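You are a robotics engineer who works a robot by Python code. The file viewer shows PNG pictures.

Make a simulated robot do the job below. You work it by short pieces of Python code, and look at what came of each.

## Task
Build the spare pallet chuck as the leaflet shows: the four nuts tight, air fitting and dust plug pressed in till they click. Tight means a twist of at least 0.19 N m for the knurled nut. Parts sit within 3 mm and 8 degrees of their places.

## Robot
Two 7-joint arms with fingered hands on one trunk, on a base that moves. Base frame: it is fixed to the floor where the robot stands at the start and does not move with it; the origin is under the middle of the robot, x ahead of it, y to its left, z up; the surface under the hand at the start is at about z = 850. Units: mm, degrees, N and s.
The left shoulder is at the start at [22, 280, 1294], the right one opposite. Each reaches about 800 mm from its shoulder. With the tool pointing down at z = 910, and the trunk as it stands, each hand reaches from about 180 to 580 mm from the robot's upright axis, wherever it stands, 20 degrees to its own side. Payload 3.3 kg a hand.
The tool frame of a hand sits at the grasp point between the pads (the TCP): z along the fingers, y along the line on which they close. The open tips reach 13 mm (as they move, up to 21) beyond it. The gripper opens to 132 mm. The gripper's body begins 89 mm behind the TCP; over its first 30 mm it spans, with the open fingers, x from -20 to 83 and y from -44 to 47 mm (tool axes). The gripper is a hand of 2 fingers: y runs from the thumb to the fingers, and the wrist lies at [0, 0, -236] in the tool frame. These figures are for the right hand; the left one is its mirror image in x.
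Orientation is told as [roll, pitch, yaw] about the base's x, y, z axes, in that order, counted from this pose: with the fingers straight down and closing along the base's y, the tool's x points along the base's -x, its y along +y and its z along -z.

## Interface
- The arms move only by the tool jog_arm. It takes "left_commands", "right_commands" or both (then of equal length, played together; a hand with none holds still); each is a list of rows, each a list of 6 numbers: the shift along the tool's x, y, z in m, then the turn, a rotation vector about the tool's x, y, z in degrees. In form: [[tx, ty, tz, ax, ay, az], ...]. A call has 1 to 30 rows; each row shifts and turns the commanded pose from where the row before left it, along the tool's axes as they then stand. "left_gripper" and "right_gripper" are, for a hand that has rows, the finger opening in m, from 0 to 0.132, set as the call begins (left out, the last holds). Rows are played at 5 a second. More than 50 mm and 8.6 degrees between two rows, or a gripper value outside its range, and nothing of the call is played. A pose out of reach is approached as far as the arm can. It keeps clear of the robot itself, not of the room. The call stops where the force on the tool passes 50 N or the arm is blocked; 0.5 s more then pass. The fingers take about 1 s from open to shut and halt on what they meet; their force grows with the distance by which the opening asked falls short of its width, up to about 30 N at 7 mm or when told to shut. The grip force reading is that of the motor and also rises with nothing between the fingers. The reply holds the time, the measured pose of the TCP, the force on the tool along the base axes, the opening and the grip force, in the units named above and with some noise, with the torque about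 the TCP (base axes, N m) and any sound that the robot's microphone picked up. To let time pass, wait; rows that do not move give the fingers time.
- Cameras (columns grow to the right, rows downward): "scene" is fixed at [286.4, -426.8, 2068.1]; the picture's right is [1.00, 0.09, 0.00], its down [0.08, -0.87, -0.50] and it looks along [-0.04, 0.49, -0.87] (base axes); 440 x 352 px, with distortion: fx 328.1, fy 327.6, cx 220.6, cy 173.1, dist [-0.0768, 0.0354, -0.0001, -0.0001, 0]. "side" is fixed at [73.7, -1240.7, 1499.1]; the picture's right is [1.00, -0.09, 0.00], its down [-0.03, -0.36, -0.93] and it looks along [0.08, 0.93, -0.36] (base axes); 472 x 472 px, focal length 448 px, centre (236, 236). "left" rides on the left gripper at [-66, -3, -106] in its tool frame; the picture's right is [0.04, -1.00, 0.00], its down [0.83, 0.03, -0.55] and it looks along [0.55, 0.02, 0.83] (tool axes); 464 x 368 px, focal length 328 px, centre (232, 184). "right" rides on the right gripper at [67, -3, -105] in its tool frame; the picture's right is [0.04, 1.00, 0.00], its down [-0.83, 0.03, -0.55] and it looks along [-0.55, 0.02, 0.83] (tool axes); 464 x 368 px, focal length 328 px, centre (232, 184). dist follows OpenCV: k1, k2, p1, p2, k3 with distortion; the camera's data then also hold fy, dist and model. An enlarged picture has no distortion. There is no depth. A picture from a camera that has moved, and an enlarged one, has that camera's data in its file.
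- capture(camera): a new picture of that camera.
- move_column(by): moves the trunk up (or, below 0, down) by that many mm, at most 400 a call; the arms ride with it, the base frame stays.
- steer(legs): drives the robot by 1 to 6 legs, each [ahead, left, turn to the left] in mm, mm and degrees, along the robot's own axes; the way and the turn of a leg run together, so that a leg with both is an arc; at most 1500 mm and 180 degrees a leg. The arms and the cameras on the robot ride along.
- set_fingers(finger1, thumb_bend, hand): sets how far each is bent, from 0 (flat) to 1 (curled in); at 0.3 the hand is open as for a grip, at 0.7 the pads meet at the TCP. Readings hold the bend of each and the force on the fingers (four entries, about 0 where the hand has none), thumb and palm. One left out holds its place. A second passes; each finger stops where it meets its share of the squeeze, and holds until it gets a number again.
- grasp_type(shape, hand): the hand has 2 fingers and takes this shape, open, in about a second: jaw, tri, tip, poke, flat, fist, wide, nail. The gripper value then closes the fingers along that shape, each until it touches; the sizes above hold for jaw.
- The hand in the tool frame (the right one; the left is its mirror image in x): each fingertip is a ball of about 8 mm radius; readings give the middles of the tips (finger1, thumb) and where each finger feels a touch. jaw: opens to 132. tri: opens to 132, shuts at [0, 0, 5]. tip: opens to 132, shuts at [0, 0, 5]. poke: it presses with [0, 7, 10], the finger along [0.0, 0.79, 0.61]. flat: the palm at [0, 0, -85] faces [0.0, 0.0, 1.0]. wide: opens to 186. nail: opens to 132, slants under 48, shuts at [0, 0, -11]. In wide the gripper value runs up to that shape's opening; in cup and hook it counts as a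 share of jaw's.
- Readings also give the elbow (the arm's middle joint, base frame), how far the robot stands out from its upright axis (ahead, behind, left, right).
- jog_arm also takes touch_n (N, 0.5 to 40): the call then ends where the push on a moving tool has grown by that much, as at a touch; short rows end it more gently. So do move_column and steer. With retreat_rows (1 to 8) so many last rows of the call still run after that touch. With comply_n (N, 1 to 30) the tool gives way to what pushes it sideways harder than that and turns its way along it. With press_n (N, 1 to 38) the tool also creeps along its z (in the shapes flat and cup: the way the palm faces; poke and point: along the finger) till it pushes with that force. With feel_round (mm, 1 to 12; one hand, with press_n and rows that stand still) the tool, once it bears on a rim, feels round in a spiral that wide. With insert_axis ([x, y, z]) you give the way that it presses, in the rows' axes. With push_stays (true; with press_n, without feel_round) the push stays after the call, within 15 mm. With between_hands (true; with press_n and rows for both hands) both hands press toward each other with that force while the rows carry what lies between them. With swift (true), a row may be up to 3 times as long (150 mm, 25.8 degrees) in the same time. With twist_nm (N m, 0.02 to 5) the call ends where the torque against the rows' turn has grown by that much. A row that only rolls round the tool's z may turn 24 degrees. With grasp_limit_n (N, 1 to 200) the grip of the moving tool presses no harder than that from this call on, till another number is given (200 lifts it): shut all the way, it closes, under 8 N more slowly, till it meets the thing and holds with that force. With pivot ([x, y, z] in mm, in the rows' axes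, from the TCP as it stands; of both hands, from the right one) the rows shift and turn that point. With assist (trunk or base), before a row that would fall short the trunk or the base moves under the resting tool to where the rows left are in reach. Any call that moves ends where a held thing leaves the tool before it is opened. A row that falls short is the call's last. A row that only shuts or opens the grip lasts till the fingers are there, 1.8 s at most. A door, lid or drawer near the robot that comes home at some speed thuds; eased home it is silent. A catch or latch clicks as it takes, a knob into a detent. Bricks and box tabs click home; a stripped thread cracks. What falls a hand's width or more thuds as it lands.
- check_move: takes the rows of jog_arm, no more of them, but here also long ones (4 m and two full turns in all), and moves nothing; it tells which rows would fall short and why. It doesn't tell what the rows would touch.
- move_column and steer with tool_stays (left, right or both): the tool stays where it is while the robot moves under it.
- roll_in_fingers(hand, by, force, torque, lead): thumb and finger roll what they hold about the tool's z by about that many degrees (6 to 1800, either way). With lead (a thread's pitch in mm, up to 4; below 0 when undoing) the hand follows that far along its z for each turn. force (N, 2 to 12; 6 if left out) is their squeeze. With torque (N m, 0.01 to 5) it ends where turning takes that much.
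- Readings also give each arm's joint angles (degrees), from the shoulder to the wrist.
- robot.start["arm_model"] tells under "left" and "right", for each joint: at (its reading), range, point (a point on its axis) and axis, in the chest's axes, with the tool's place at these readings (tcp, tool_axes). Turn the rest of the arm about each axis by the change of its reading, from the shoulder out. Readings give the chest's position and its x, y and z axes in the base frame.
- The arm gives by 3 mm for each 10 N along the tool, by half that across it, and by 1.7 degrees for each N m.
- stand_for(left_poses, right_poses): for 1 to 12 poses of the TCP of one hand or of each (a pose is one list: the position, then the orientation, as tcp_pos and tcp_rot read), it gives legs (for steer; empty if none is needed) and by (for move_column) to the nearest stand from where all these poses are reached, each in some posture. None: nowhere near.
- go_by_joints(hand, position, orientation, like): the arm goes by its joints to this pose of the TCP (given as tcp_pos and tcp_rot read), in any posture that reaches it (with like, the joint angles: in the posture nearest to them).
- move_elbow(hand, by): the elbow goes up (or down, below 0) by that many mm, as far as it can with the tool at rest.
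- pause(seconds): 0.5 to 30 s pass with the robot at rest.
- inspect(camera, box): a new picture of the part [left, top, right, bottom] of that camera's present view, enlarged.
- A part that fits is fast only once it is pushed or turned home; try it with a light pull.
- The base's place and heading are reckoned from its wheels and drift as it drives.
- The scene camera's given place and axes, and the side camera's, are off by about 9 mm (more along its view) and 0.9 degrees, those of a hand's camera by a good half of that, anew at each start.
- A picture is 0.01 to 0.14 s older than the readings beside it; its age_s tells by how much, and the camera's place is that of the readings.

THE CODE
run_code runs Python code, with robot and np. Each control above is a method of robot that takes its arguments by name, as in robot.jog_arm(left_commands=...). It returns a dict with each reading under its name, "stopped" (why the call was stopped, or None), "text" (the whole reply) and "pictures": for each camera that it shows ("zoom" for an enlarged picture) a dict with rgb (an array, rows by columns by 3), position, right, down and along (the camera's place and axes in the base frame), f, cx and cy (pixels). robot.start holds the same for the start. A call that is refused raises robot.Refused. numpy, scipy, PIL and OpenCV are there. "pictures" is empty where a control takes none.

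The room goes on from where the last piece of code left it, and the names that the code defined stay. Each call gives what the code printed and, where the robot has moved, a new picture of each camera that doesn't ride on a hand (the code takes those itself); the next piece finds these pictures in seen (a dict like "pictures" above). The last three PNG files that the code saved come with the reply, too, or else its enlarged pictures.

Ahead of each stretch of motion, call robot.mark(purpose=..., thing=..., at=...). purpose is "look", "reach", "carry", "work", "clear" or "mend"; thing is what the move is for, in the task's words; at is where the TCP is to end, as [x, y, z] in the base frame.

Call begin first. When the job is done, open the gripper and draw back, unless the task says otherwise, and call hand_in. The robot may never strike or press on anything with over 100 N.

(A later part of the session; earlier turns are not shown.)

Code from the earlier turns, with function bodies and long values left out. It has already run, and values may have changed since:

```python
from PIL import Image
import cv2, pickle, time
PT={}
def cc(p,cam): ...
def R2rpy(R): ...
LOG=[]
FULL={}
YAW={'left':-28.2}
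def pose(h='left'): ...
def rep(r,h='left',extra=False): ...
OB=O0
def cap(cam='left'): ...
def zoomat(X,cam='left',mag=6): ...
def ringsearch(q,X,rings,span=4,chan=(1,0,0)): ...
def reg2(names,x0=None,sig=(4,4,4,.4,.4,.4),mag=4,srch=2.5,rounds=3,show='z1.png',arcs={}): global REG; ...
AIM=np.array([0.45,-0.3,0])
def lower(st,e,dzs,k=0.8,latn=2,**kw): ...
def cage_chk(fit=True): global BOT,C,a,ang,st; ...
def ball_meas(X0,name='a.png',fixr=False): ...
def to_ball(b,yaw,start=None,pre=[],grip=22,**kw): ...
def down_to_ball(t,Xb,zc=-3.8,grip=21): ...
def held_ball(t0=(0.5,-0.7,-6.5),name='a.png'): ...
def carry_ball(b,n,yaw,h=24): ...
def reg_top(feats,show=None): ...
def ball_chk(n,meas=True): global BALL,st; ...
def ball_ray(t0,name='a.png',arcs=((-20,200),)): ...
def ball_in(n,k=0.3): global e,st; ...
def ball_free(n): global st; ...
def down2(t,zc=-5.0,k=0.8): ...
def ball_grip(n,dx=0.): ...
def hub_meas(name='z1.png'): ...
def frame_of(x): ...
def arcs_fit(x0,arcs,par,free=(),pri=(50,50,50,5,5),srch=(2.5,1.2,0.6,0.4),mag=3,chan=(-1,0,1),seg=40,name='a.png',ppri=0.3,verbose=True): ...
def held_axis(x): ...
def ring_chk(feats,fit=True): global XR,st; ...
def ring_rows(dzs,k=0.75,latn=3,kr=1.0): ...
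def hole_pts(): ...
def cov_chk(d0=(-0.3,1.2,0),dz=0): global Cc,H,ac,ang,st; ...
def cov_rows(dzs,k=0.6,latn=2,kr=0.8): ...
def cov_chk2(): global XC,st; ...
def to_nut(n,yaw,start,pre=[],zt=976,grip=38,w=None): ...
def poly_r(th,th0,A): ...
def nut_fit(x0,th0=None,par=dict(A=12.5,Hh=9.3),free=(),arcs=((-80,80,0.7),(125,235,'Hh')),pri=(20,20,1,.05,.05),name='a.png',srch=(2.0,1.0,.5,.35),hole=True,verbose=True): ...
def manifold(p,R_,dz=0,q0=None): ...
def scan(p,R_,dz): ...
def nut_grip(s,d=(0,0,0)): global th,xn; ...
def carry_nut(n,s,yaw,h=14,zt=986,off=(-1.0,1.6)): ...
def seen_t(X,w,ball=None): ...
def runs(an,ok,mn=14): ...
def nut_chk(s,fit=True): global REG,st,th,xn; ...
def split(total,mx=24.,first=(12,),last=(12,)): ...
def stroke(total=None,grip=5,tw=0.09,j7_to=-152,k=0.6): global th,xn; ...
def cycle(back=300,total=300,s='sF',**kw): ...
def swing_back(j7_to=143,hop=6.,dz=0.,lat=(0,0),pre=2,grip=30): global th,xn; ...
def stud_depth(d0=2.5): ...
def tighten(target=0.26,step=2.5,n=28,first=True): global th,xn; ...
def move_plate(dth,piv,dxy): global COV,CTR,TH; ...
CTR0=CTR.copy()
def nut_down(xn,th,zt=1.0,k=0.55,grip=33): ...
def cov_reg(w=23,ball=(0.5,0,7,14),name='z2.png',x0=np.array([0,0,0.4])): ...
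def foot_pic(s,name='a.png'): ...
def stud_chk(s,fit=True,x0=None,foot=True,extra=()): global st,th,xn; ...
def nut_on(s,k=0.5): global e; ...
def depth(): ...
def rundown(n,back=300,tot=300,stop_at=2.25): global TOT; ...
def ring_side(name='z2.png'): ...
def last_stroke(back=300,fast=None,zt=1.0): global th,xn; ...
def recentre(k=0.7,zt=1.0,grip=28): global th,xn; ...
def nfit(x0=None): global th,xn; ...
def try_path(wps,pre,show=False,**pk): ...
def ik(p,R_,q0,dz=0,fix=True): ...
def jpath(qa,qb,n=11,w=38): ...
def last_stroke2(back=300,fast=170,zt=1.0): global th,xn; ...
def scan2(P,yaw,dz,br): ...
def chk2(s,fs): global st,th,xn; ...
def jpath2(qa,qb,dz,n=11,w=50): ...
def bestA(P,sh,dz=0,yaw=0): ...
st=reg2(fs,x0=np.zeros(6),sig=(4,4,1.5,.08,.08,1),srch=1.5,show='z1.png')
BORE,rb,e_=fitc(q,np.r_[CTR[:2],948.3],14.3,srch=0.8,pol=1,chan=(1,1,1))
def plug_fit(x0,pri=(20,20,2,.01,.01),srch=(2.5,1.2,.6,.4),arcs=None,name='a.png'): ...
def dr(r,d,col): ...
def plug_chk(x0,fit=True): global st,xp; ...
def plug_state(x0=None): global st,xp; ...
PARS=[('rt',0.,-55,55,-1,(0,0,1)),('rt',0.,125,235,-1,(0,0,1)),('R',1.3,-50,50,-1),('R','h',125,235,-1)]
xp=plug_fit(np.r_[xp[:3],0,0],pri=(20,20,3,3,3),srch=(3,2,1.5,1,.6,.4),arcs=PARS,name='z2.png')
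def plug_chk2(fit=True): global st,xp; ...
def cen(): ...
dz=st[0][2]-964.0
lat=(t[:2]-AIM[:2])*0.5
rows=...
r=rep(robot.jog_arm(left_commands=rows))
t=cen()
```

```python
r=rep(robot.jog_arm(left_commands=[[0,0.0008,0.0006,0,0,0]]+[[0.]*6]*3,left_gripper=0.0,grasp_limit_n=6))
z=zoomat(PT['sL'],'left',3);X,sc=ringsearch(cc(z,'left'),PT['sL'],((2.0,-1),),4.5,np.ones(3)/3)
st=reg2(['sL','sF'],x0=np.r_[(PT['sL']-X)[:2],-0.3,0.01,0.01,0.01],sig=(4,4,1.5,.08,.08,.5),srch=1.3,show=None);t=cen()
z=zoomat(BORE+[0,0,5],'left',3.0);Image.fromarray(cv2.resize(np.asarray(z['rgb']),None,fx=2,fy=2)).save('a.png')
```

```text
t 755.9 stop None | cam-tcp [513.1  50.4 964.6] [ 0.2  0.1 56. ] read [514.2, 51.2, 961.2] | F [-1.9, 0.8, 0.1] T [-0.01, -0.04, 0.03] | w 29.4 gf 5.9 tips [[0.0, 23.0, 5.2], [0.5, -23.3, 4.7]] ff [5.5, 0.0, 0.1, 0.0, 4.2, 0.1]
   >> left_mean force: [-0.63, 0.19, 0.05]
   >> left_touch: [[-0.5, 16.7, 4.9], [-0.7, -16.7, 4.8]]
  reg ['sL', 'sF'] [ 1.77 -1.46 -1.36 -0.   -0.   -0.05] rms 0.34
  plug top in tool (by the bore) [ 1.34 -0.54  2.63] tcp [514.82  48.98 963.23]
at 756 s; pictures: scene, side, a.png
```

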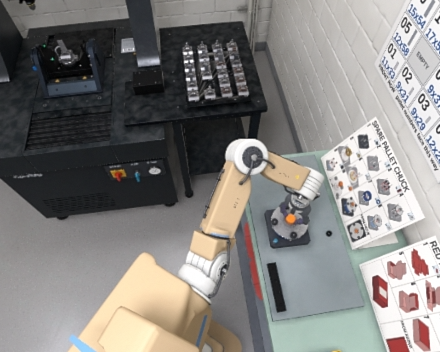

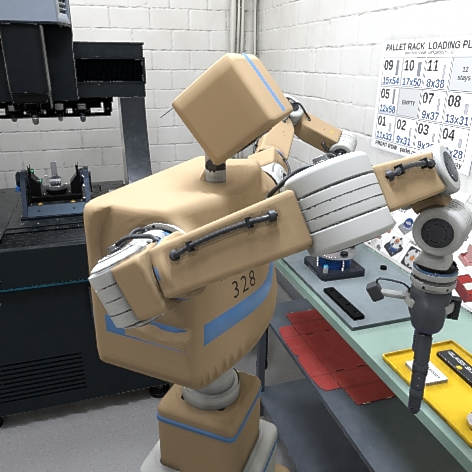

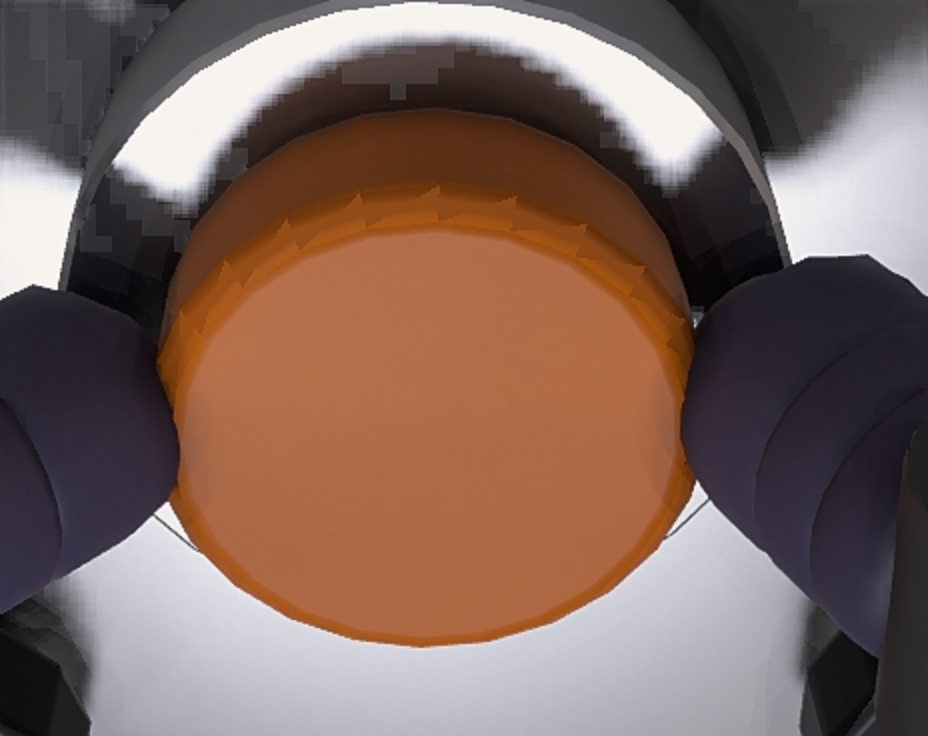

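```python
r=rep(robot.jog_arm(left_commands=[[0,0,-0.0005,0,0,0]]*5+[[0.]*6]*2,touch_n=3.0))
p,R_=pose();a=R_.T@[0,0,-1.]
z=zoomat(PT['sL'],'left',3);X,sc=ringsearch(cc(z,'left'),PT['sL'],((2.0,-1),),4.5,np.ones(3)/3)
st=reg2(['sL','sF'],x0=np.r_[(PT['sL']-X)[:2],-0.3,0.01,0.01,0.01],sig=(4,4,1.5,.08,.08,.5),srch=1.3,show=None);t=cen()
xp=plug_fit(np.r_[t+[0.9,0,1.3],np.degrees(a[:2])],pri=(20,20,3,2,2),srch=(2,1.5,1,.6,.4),arcs=PARS,name='z2.png');print(st[0]+st[1]@xp[:3])
```

```text
t 757.5 stop stopped in row 6 (left hand): the force on the tool changed by as much as was asked; the commanded pose now lies on the row's line, as far along as the tool got | cam-tcp [512.1  50.7 965.9] [ 0.  -0.1 55.9] read [513.5, 50.6, 962.7] | F [0.5, -0.9, -1.2] T [0.0, -0.02, 0.01] | w 29.3 gf 6.2 tips [[-0.2, 21.9, 4.7], [0.5, -23.3, 4.7]] ff [4.9, 0.1, 0.1, 0.1, 5.3, 0.0]
   >> left_touch: [[-0.3, 16.0, 7.1], [-0.5, -16.4, 6.7]]
   >> stopped in row 6 (left hand): the force on the tool changed by as much as was asked; the commanded pose now lies on the row's line, as far along as the tool got
  reg ['sL', 'sF'] [ 2.08 -1.74 -1.79 -0.   -0.    0.04] rms 0.44
  plug top in tool (by the bore) [ 0.99 -1.06  3.52] tcp [514.19  48.98 964.12]
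  fit [ 2.05 -0.77  4.98  0.27  0.03] {} med 0.037 n 245
[513.68503466  46.85161903 959.13509375]
at 758 s; pictures: scene, side, z2.png
```

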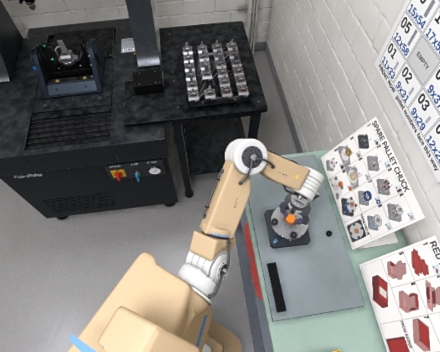

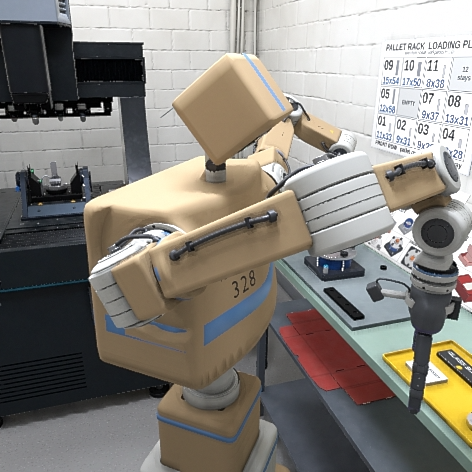

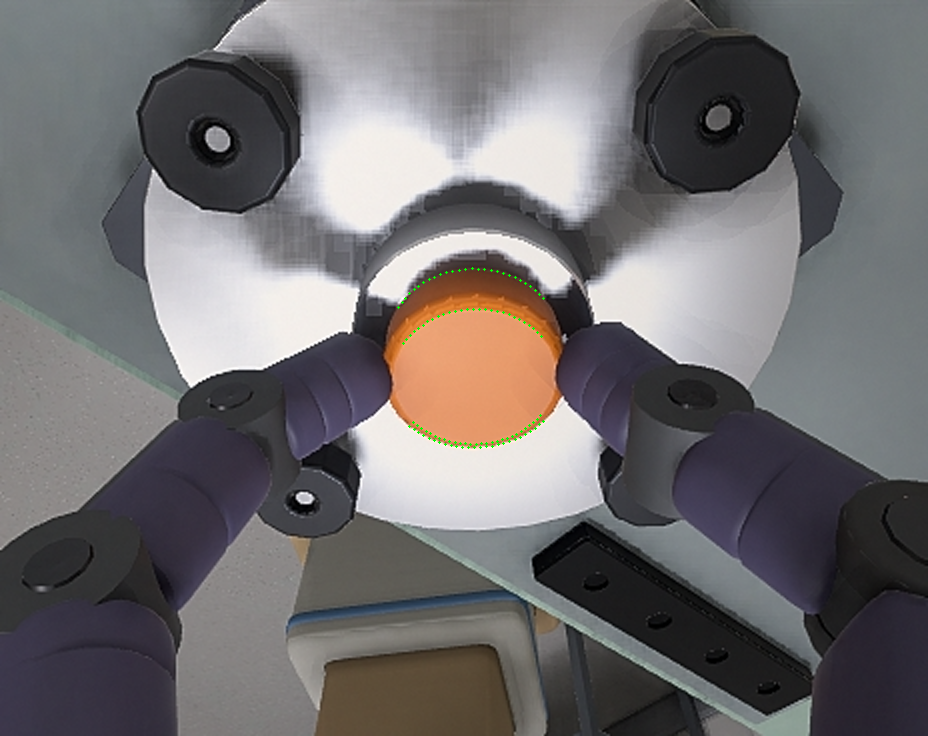

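```python
d_=np.r_[(t[:2]-AIM[:2])*0.5,(st[0][2]-962.9)*0.9];print(d_)
r=rep(robot.jog_arm(left_commands=[[0.]*6,[float(v/1000) for v in d_]+[0,0,0],[0.]*6],left_gripper=0.038))
def rereg():
    global st
    z=zoomat(PT['sL'],'left',3);X,sc=ringsearch(cc(z,'left'),PT['sL'],((2.0,-1),),4.5,np.ones(3)/3)
    st=reg2(['sL','sF'],x0=np.r_[(PT['sL']-X)[:2],-0.3,0.01,0.01,0.01],sig=(4,4,1.5,.08,.08,.5),srch=1.3,show=None);return cen()
t=rereg()
```

```text
[ 0.26951413 -0.38012356  1.09996265]
t 758.9 stop None | cam-tcp [513.4  48.1 962.1] [ 0.2 -0.  55.9] read [513.3, 49.6, 960.4] | F [0.5, 0.4, 0.7] T [0.03, -0.02, -0.02] | w 37.6 gf 0.0 tips [[-0.1, 27.4, 5.4], [0.1, -28.5, 5.5]] ff [0.1, 0.1, 0.0, 0.1, 0.0, 0.0]
  reg ['sL', 'sF'] [ 1.27 -0.62  0.1  -0.   -0.   -0.  ] rms 0.11
  plug top in tool (by the bore) [0.02 0.11 1.59] tcp [514.62  47.52 962.19]
at 759 s; pictures: scene, side, 3495_zoom.png, 3496_zoom.png, 3497_zoom.png
```

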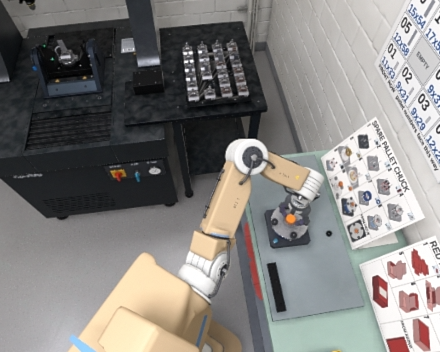

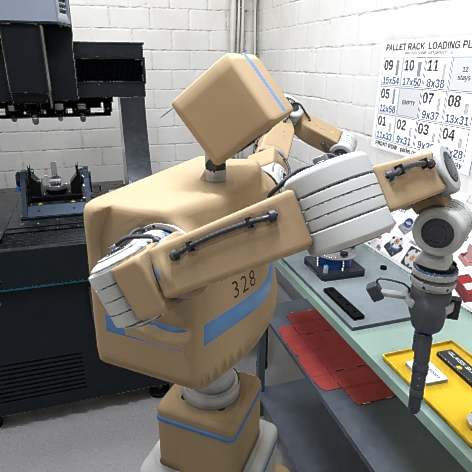

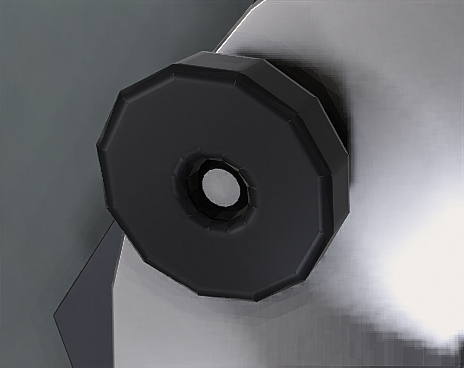

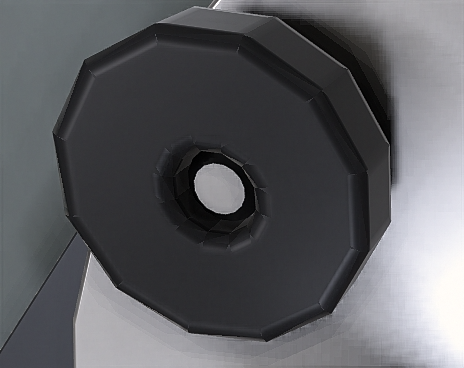

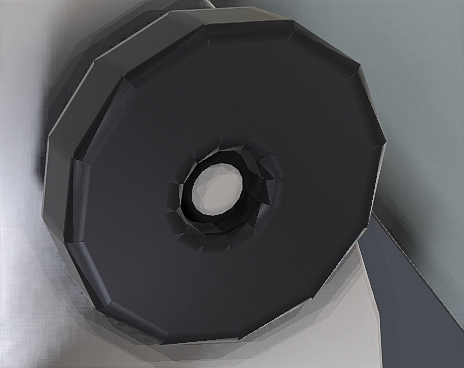

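```python
r=rep(robot.jog_arm(left_commands=[[0,0,-0.0002,0,0,0]]+[[0.]*6]*3,left_gripper=0.0,grasp_limit_n=7.5));t=rereg()
ff=r['left_finger forces']
if abs(r['left_mean force'][2])<1.5 and min(ff[0],ff[4])>4.5:
    r=rep(robot.jog_arm(left_commands=[[0,0,-0.0007,0,0,0]]*5+[[0.]*6]*2,touch_n=5.0));t=rereg()
p,R_=pose();a=R_.T@[0,0,-1.]
xp=plug_fit(np.r_[t+[0.9,0,1.3],np.degrees(a[:2])],pri=(20,20,3,2,2),srch=(2,1.5,1,.6,.4),arcs=PARS,name='z2.png');print(st[0]+st[1]@xp[:3])
```

```text
t 760.1 stop None | cam-tcp [511.5  48.4 962.7] [ 0.1 -0.1 55.9] read [512.9, 49.4, 960.6] | F [-0.7, -0.1, -1.0] T [0.02, -0.02, 0.0] | w 27.1 gf 7.7 tips [[0.0, 21.5, 4.6], [-0.5, -21.0, 3.4]] ff [6.4, 0.1, 0.0, 0.1, 6.4, 0.0]
   >> left_mean force: [0.57, -0.3, -0.22]
   >> left_touch: [[0.4, 17.6, 4.6], [-0.6, -16.7, 3.6]]
  reg ['sL', 'sF'] [ 2.51 -0.52 -0.36 -0.   -0.   -0.01] rms 0.22
  plug top in tool (by the bore) [-0.01 -0.62  1.74] tcp [514.    47.9  962.34]
t 761.5 stop stopped in row 5 (left hand): the force on the tool changed by as much as was asked; the commanded pose now lies on the row's line, as far along as the tool got | cam-tcp [512.7  49.  964.1] [ 0.1 -0.1 55.9] read [512.7, 49.2, 960.8] | F [1.3, -2.0, -1.3] T [-0.02, -0.01, 0.0] | w 27.0 gf 7.0 tips [[0.0, 21.5, 4.6], [-0.5, -21.0, 3.4]] ff [5.7, 0.1, 0.0, 0.0, 6.8, 0.1]
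   >> left_touch: [[-0.5, 16.0, 5.3], [-0.3, -16.7, 4.2]]
   >> stopped in row 5 (left hand): the force on the tool changed by as much as was asked; the commanded pose now lies on the row's line, as far along as the tool got
  reg ['sL', 'sF'] [ 1.39 -1.01 -1.2  -0.   -0.   -0.04] rms 0.29
  plug top in tool (by the bore) [ 0.12 -0.65  2.31] tcp [514.05  48.02 962.91]
  fit [ 1.17 -0.37  3.76  0.28 -0.07] {} med 0.038 n 245
[513.69186464  46.8574442  959.14560592]
at 762 s; pictures: scene, side, z2.png
```

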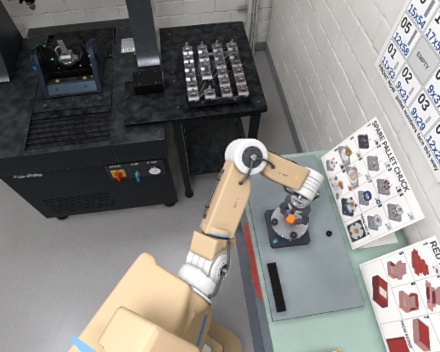

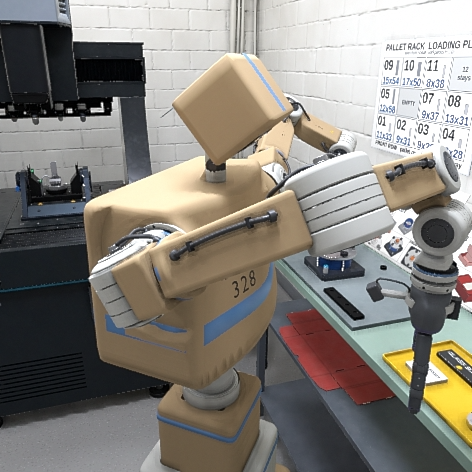

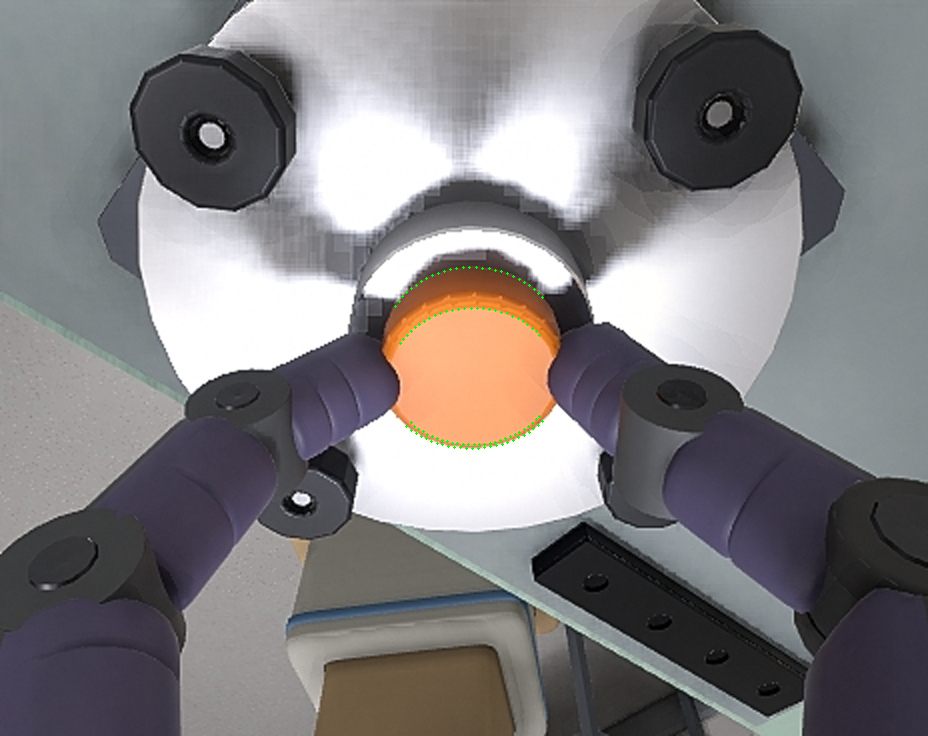

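```python
p,R_=pose();YAW['left']=y0=R2rpy(R_)[2];E=np.array([470.,60.,1050.]);OB['plugtop']=(BORE[:2].copy(),17,960.7)
w=[(np.r_[p[:2],1000],y0),(E,y0)]
t_,rows=try_path(w,[[0.]*6]*2,blend=25,v=30);print(len(rows),t_)
assert 'every row is in reach' in t_
robot.mark(purpose='clear',thing='dust plug',at=[float(v) for v in E])
r=rep(robot.jog_arm(left_commands=rows,left_gripper=0.1));print(r['left_joint angles'])
Image.fromarray(cv2.resize(np.asarray(FULL['left']['rgb']),None,fx=2,fy=2,interpolation=cv2.INTER_CUBIC)).save('a.png')
cap('scene');z=zoomat(np.r_[CTR0[:2],925],'scene',6);Image.fromarray(cv2.resize(np.asarray(z['rgb']),None,fx=2,fy=2,interpolation=cv2.INTER_CUBIC)).save('z1.png')
cap('side');z=zoomat(np.r_[CTR0[:2],915],'side',6);Image.fromarray(cv2.resize(np.asarray(z['rgb']),None,fx=2,fy=2,interpolation=cv2.INTER_CUBIC)).save('z2.png')
```

```text
8 every row is in reach
left fingertips at the last pose, as now bent (base frame): [[453.0, 73.0, 1042.0], [488.0, 49.0, 1043.0]]
t 764.5 stop None | cam-tcp [ 469.1   60.7 1049.1] [ 0.1 -0.1 56. ] read [469.0, 62.0, 1047.2] | F [0.2, -0.2, 1.0] T [0.03, 0.01, 0.0] | w 98.3 gf 0.0 tips [[-0.2, 58.5, 5.5], [0.0, -58.8, 3.9]] ff [0.1, 0.0, 0.1, 0.1, 0.1, 0.0]
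[31.2, 138.6, -52.4, 110.6, -63.5, 33.5, -102.0]
at 765 s; pictures: scene, side, a.png, z1.png, z2.png
```

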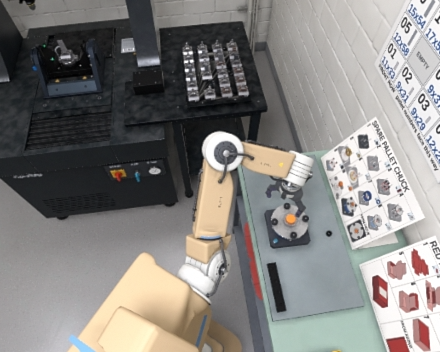

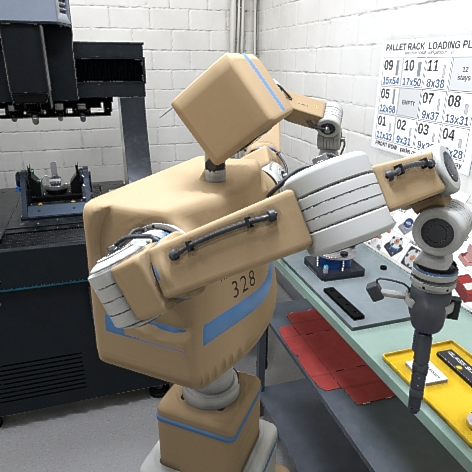

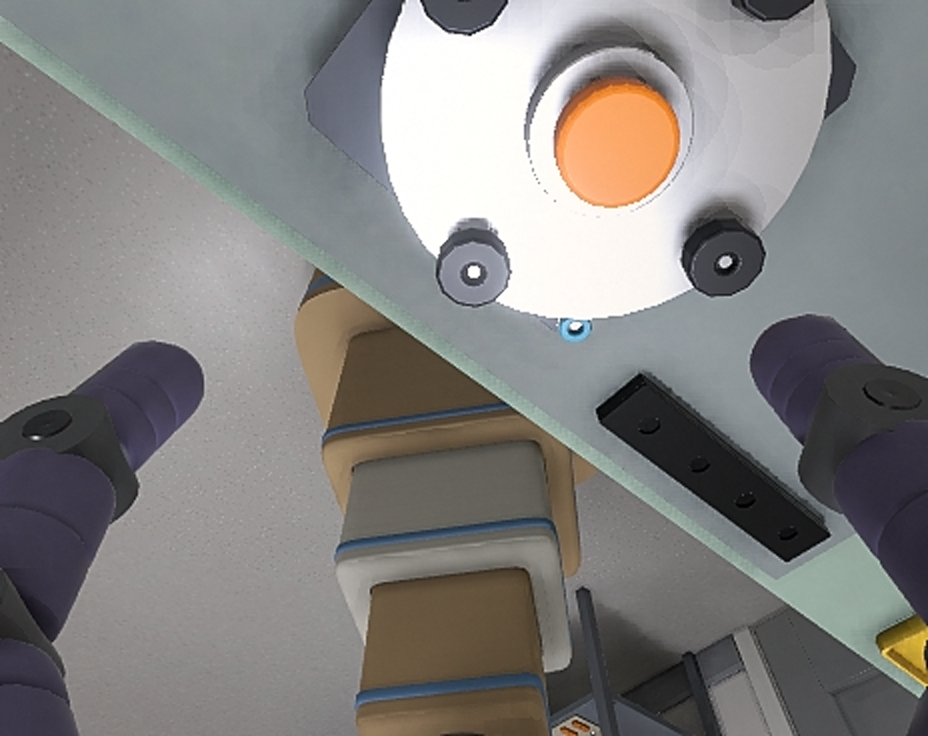

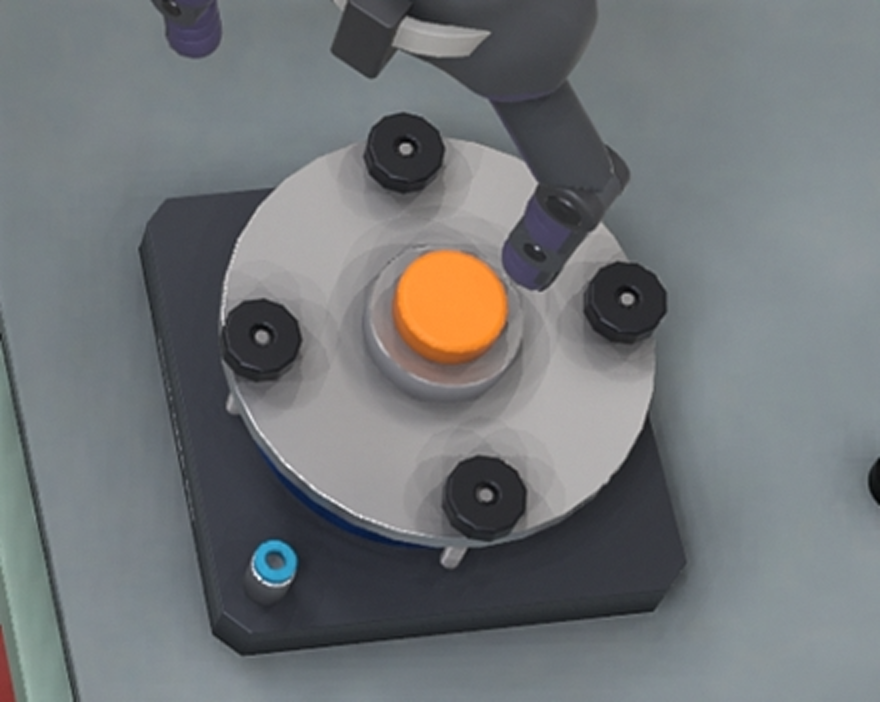

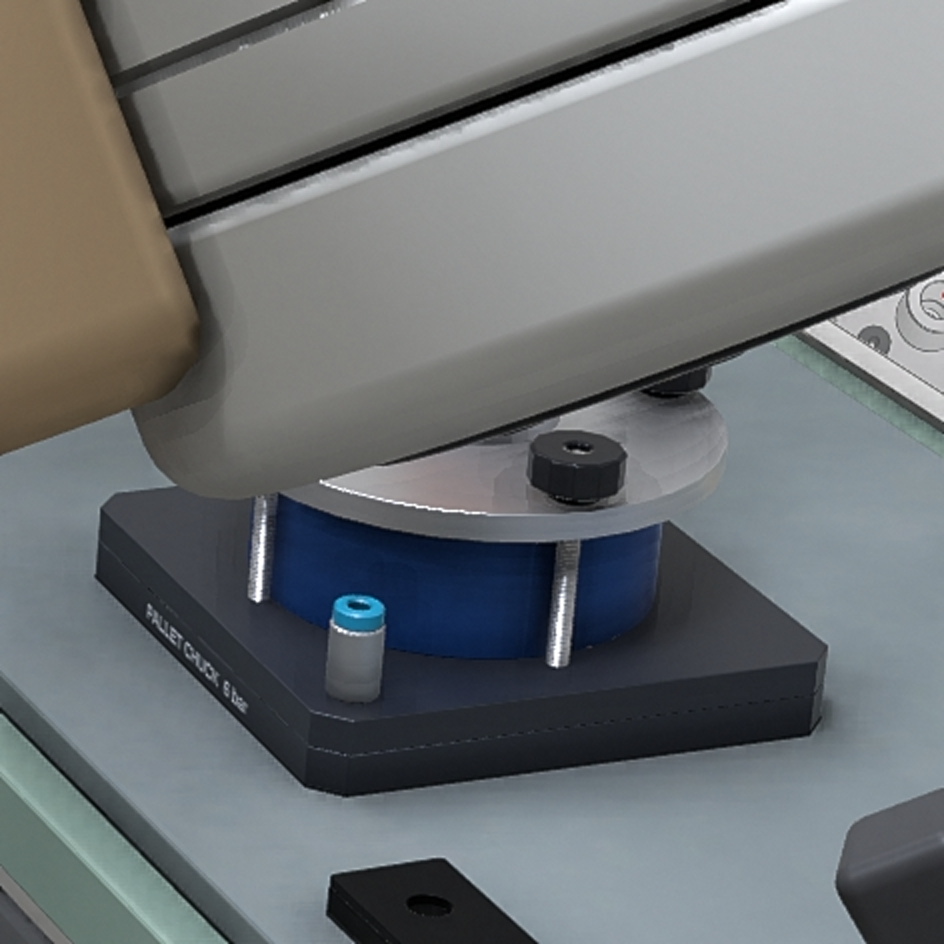

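```python
r=robot.inspect(camera='scene',box=[315,112,430,252]);z=r['pictures']['zoom'];I=np.asarray(z['rgb']).astype('uint8');Image.fromarray(cv2.resize(I,None,fx=2.4,fy=2.4,interpolation=cv2.INTER_CUBIC)).save('z1.png')
a0=np.asarray(robot.start['pictures']['scene']['rgb']).astype('uint8');a1=np.asarray(robot.capture(camera='scene')['pictures']['scene']['rgb']).astype('uint8')
Image.fromarray(cv2.resize(np.hstack([a0,a1]),None,fx=1.8,fy=1.8,interpolation=cv2.INTER_CUBIC)).save('z2.png')
b0=np.asarray(robot.start['pictures']['side']['rgb']).astype('uint8');b1=np.asarray(robot.capture(camera='side')['pictures']['side']['rgb']).astype('uint8')
Image.fromarray(cv2.resize(np.hstack([b0,b1]),None,fx=1.6,fy=1.6,interpolation=cv2.INTER_CUBIC)).save('a.png')
print([ (i,[x for x in l.split('\n') if x.startswith('heard')]) for i,l in enumerate(LOG) if 'heard' in l])
```

```text
[(10, ['heard: snap']), (336, ['heard: snap']), (340, ['heard: pop']), (347, ['heard: snap'])]
at 765 s; pictures: z1.png, z2.png, a.png
```

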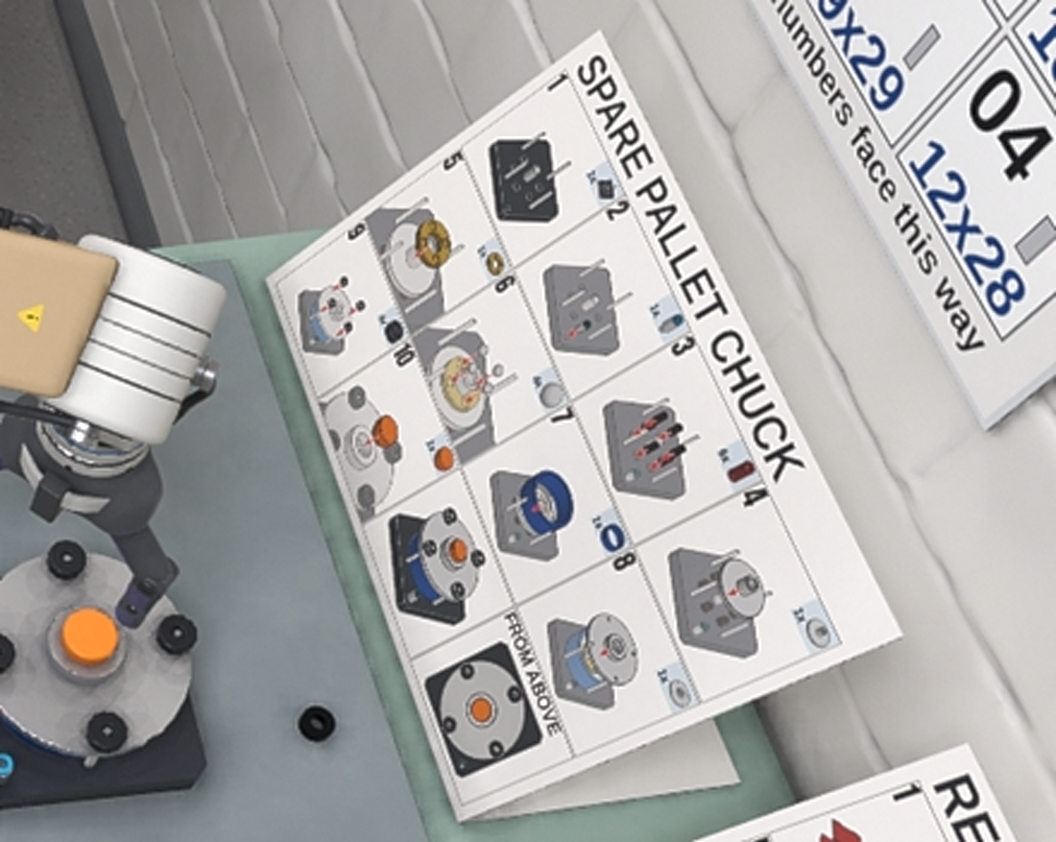

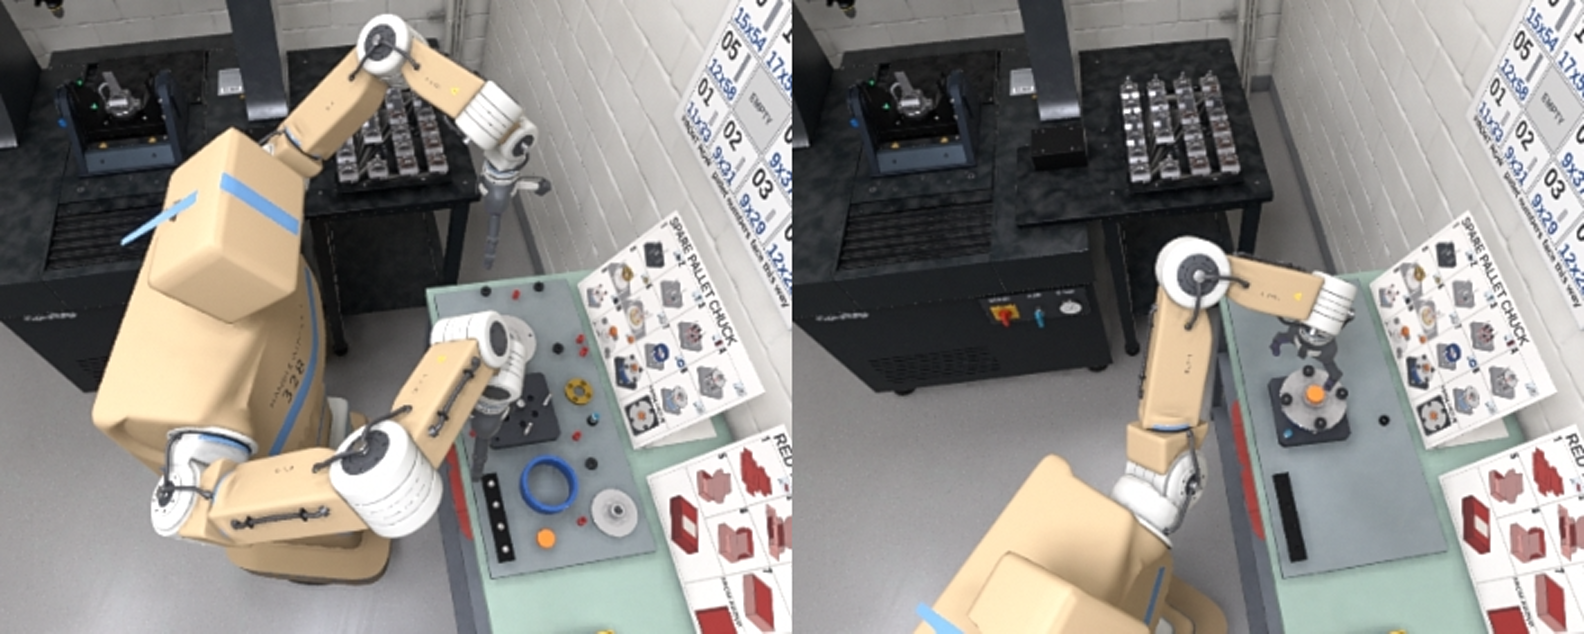

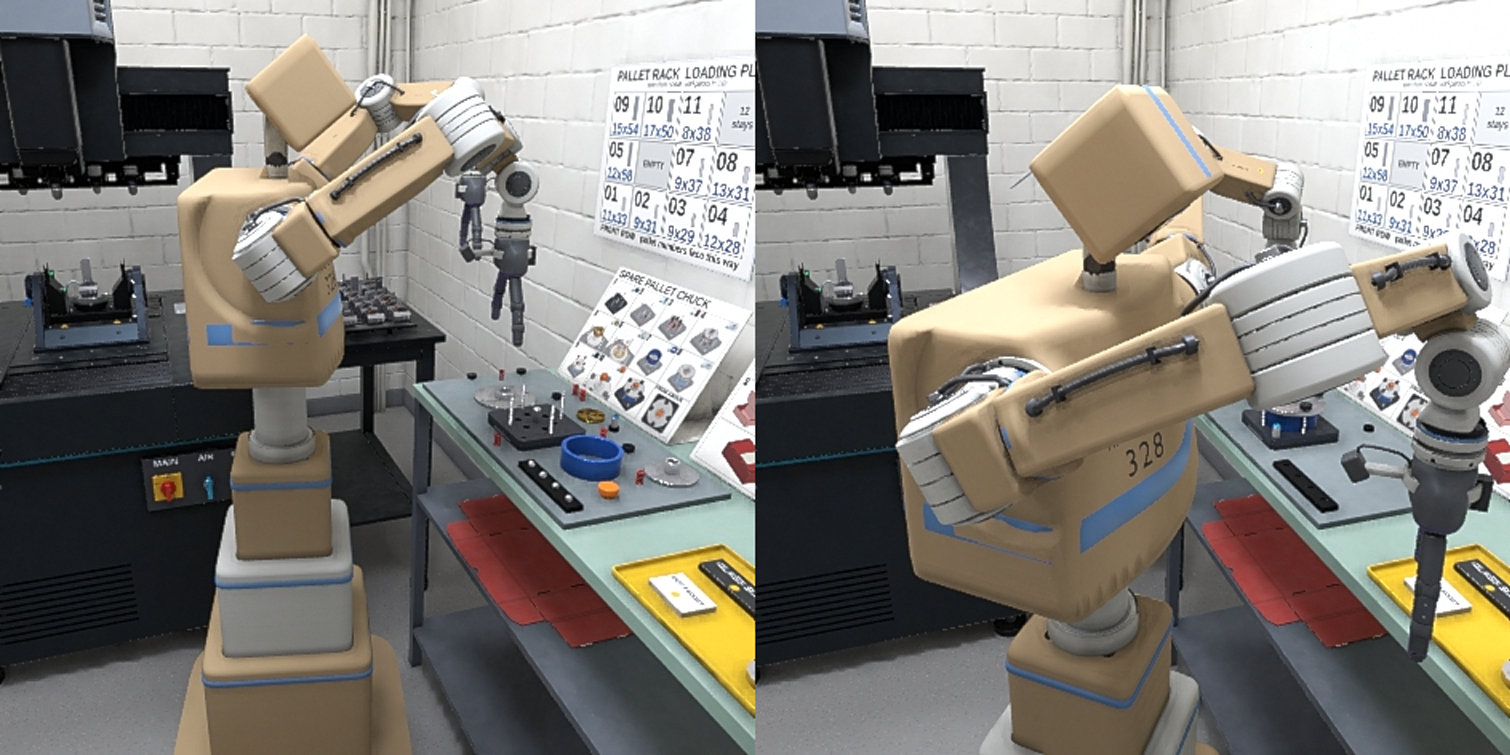

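```python
keep=('t:','left_tcp_pos','left_contact','left_mean','left_gripper_w','left_finger forces','stopped','heard')
for j in range(8,15):
    print(j,' | '.join(l for l in LOG[j].split('\n') if l.startswith(keep)))
```

```text
8 t: 18.4 | left_tcp_pos: [473.0, -26.7, 914.5] | left_contact_force: [0.4, 0.4, -0.2] | left_gripper_width: 11.2 | left_finger forces: [12.0, 0.1, 0.0, 0.0, 12.2, 0.0]
9 t: 19.2 | left_tcp_pos: [470.6, -25.9, 912.0] | left_contact_force: [0.2, 0.9, -0.4] | left_gripper_width: 11.2 | left_finger forces: [11.9, 0.0, 0.0, 0.1, 12.0, 0.0]
10 t: 21.5 | left_tcp_pos: [471.4, -26.6, 902.5] | left_contact_force: [2.4, -0.2, -0.8] | left_gripper_width: 11.4 | left_finger forces: [16.5, 0.0, 0.1, 0.0, 17.4, 0.0] | heard: snap | stopped in row 8 (left hand): the force on the tool changed by as much as was asked; the commanded pose now lies on the row's line, as far along as the tool got
11 t: 23.1 | left_tcp_pos: [471.6, -26.8, 902.0] | left_contact_force: [2.8, 0.5, 0.9] | left_gripper_width: 11.5 | left_finger forces: [27.5, 0.0, 0.0, 0.0, 28.9, 0.1] | stopped in row 4 (left hand): the force on the tool changed by as much as was asked; the commanded pose now lies on the row's line, as far along as the tool got
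12 t: 24.4 | left_tcp_pos: [471.6, -26.8, 902.1] | left_contact_force: [3.0, 1.0, -2.4] | left_gripper_width: 11.5 | left_finger forces: [27.4, 0.1, 0.0, 0.1, 28.6, 0.0] | stopped in row 4 (left hand): the force on the tool changed by as much as was asked; the commanded pose now lies on the row's line, as far along as the tool got
13 t: 27.4 | left_tcp_pos: [431.2, -19.1, 947.2] | left_contact_force: [0.0, -0.4, -0.1] | left_gripper_width: 26.2 | left_finger forces: [0.0, 0.0, 0.0, 0.0, 0.0, 0.0]
14 t: 28.6 | left_tcp_pos: [431.0, -19.6, 947.4] | left_contact_force: [0.1, 0.0, 0.1] | left_gripper_width: 26.2 | left_finger forces: [0.1, 0.0, 0.1, 0.0, 0.1, 0.0]
at 765 s; pictures: none, as the robot has not moved
```

Request:
hand_in()

```text
Handed in.
```

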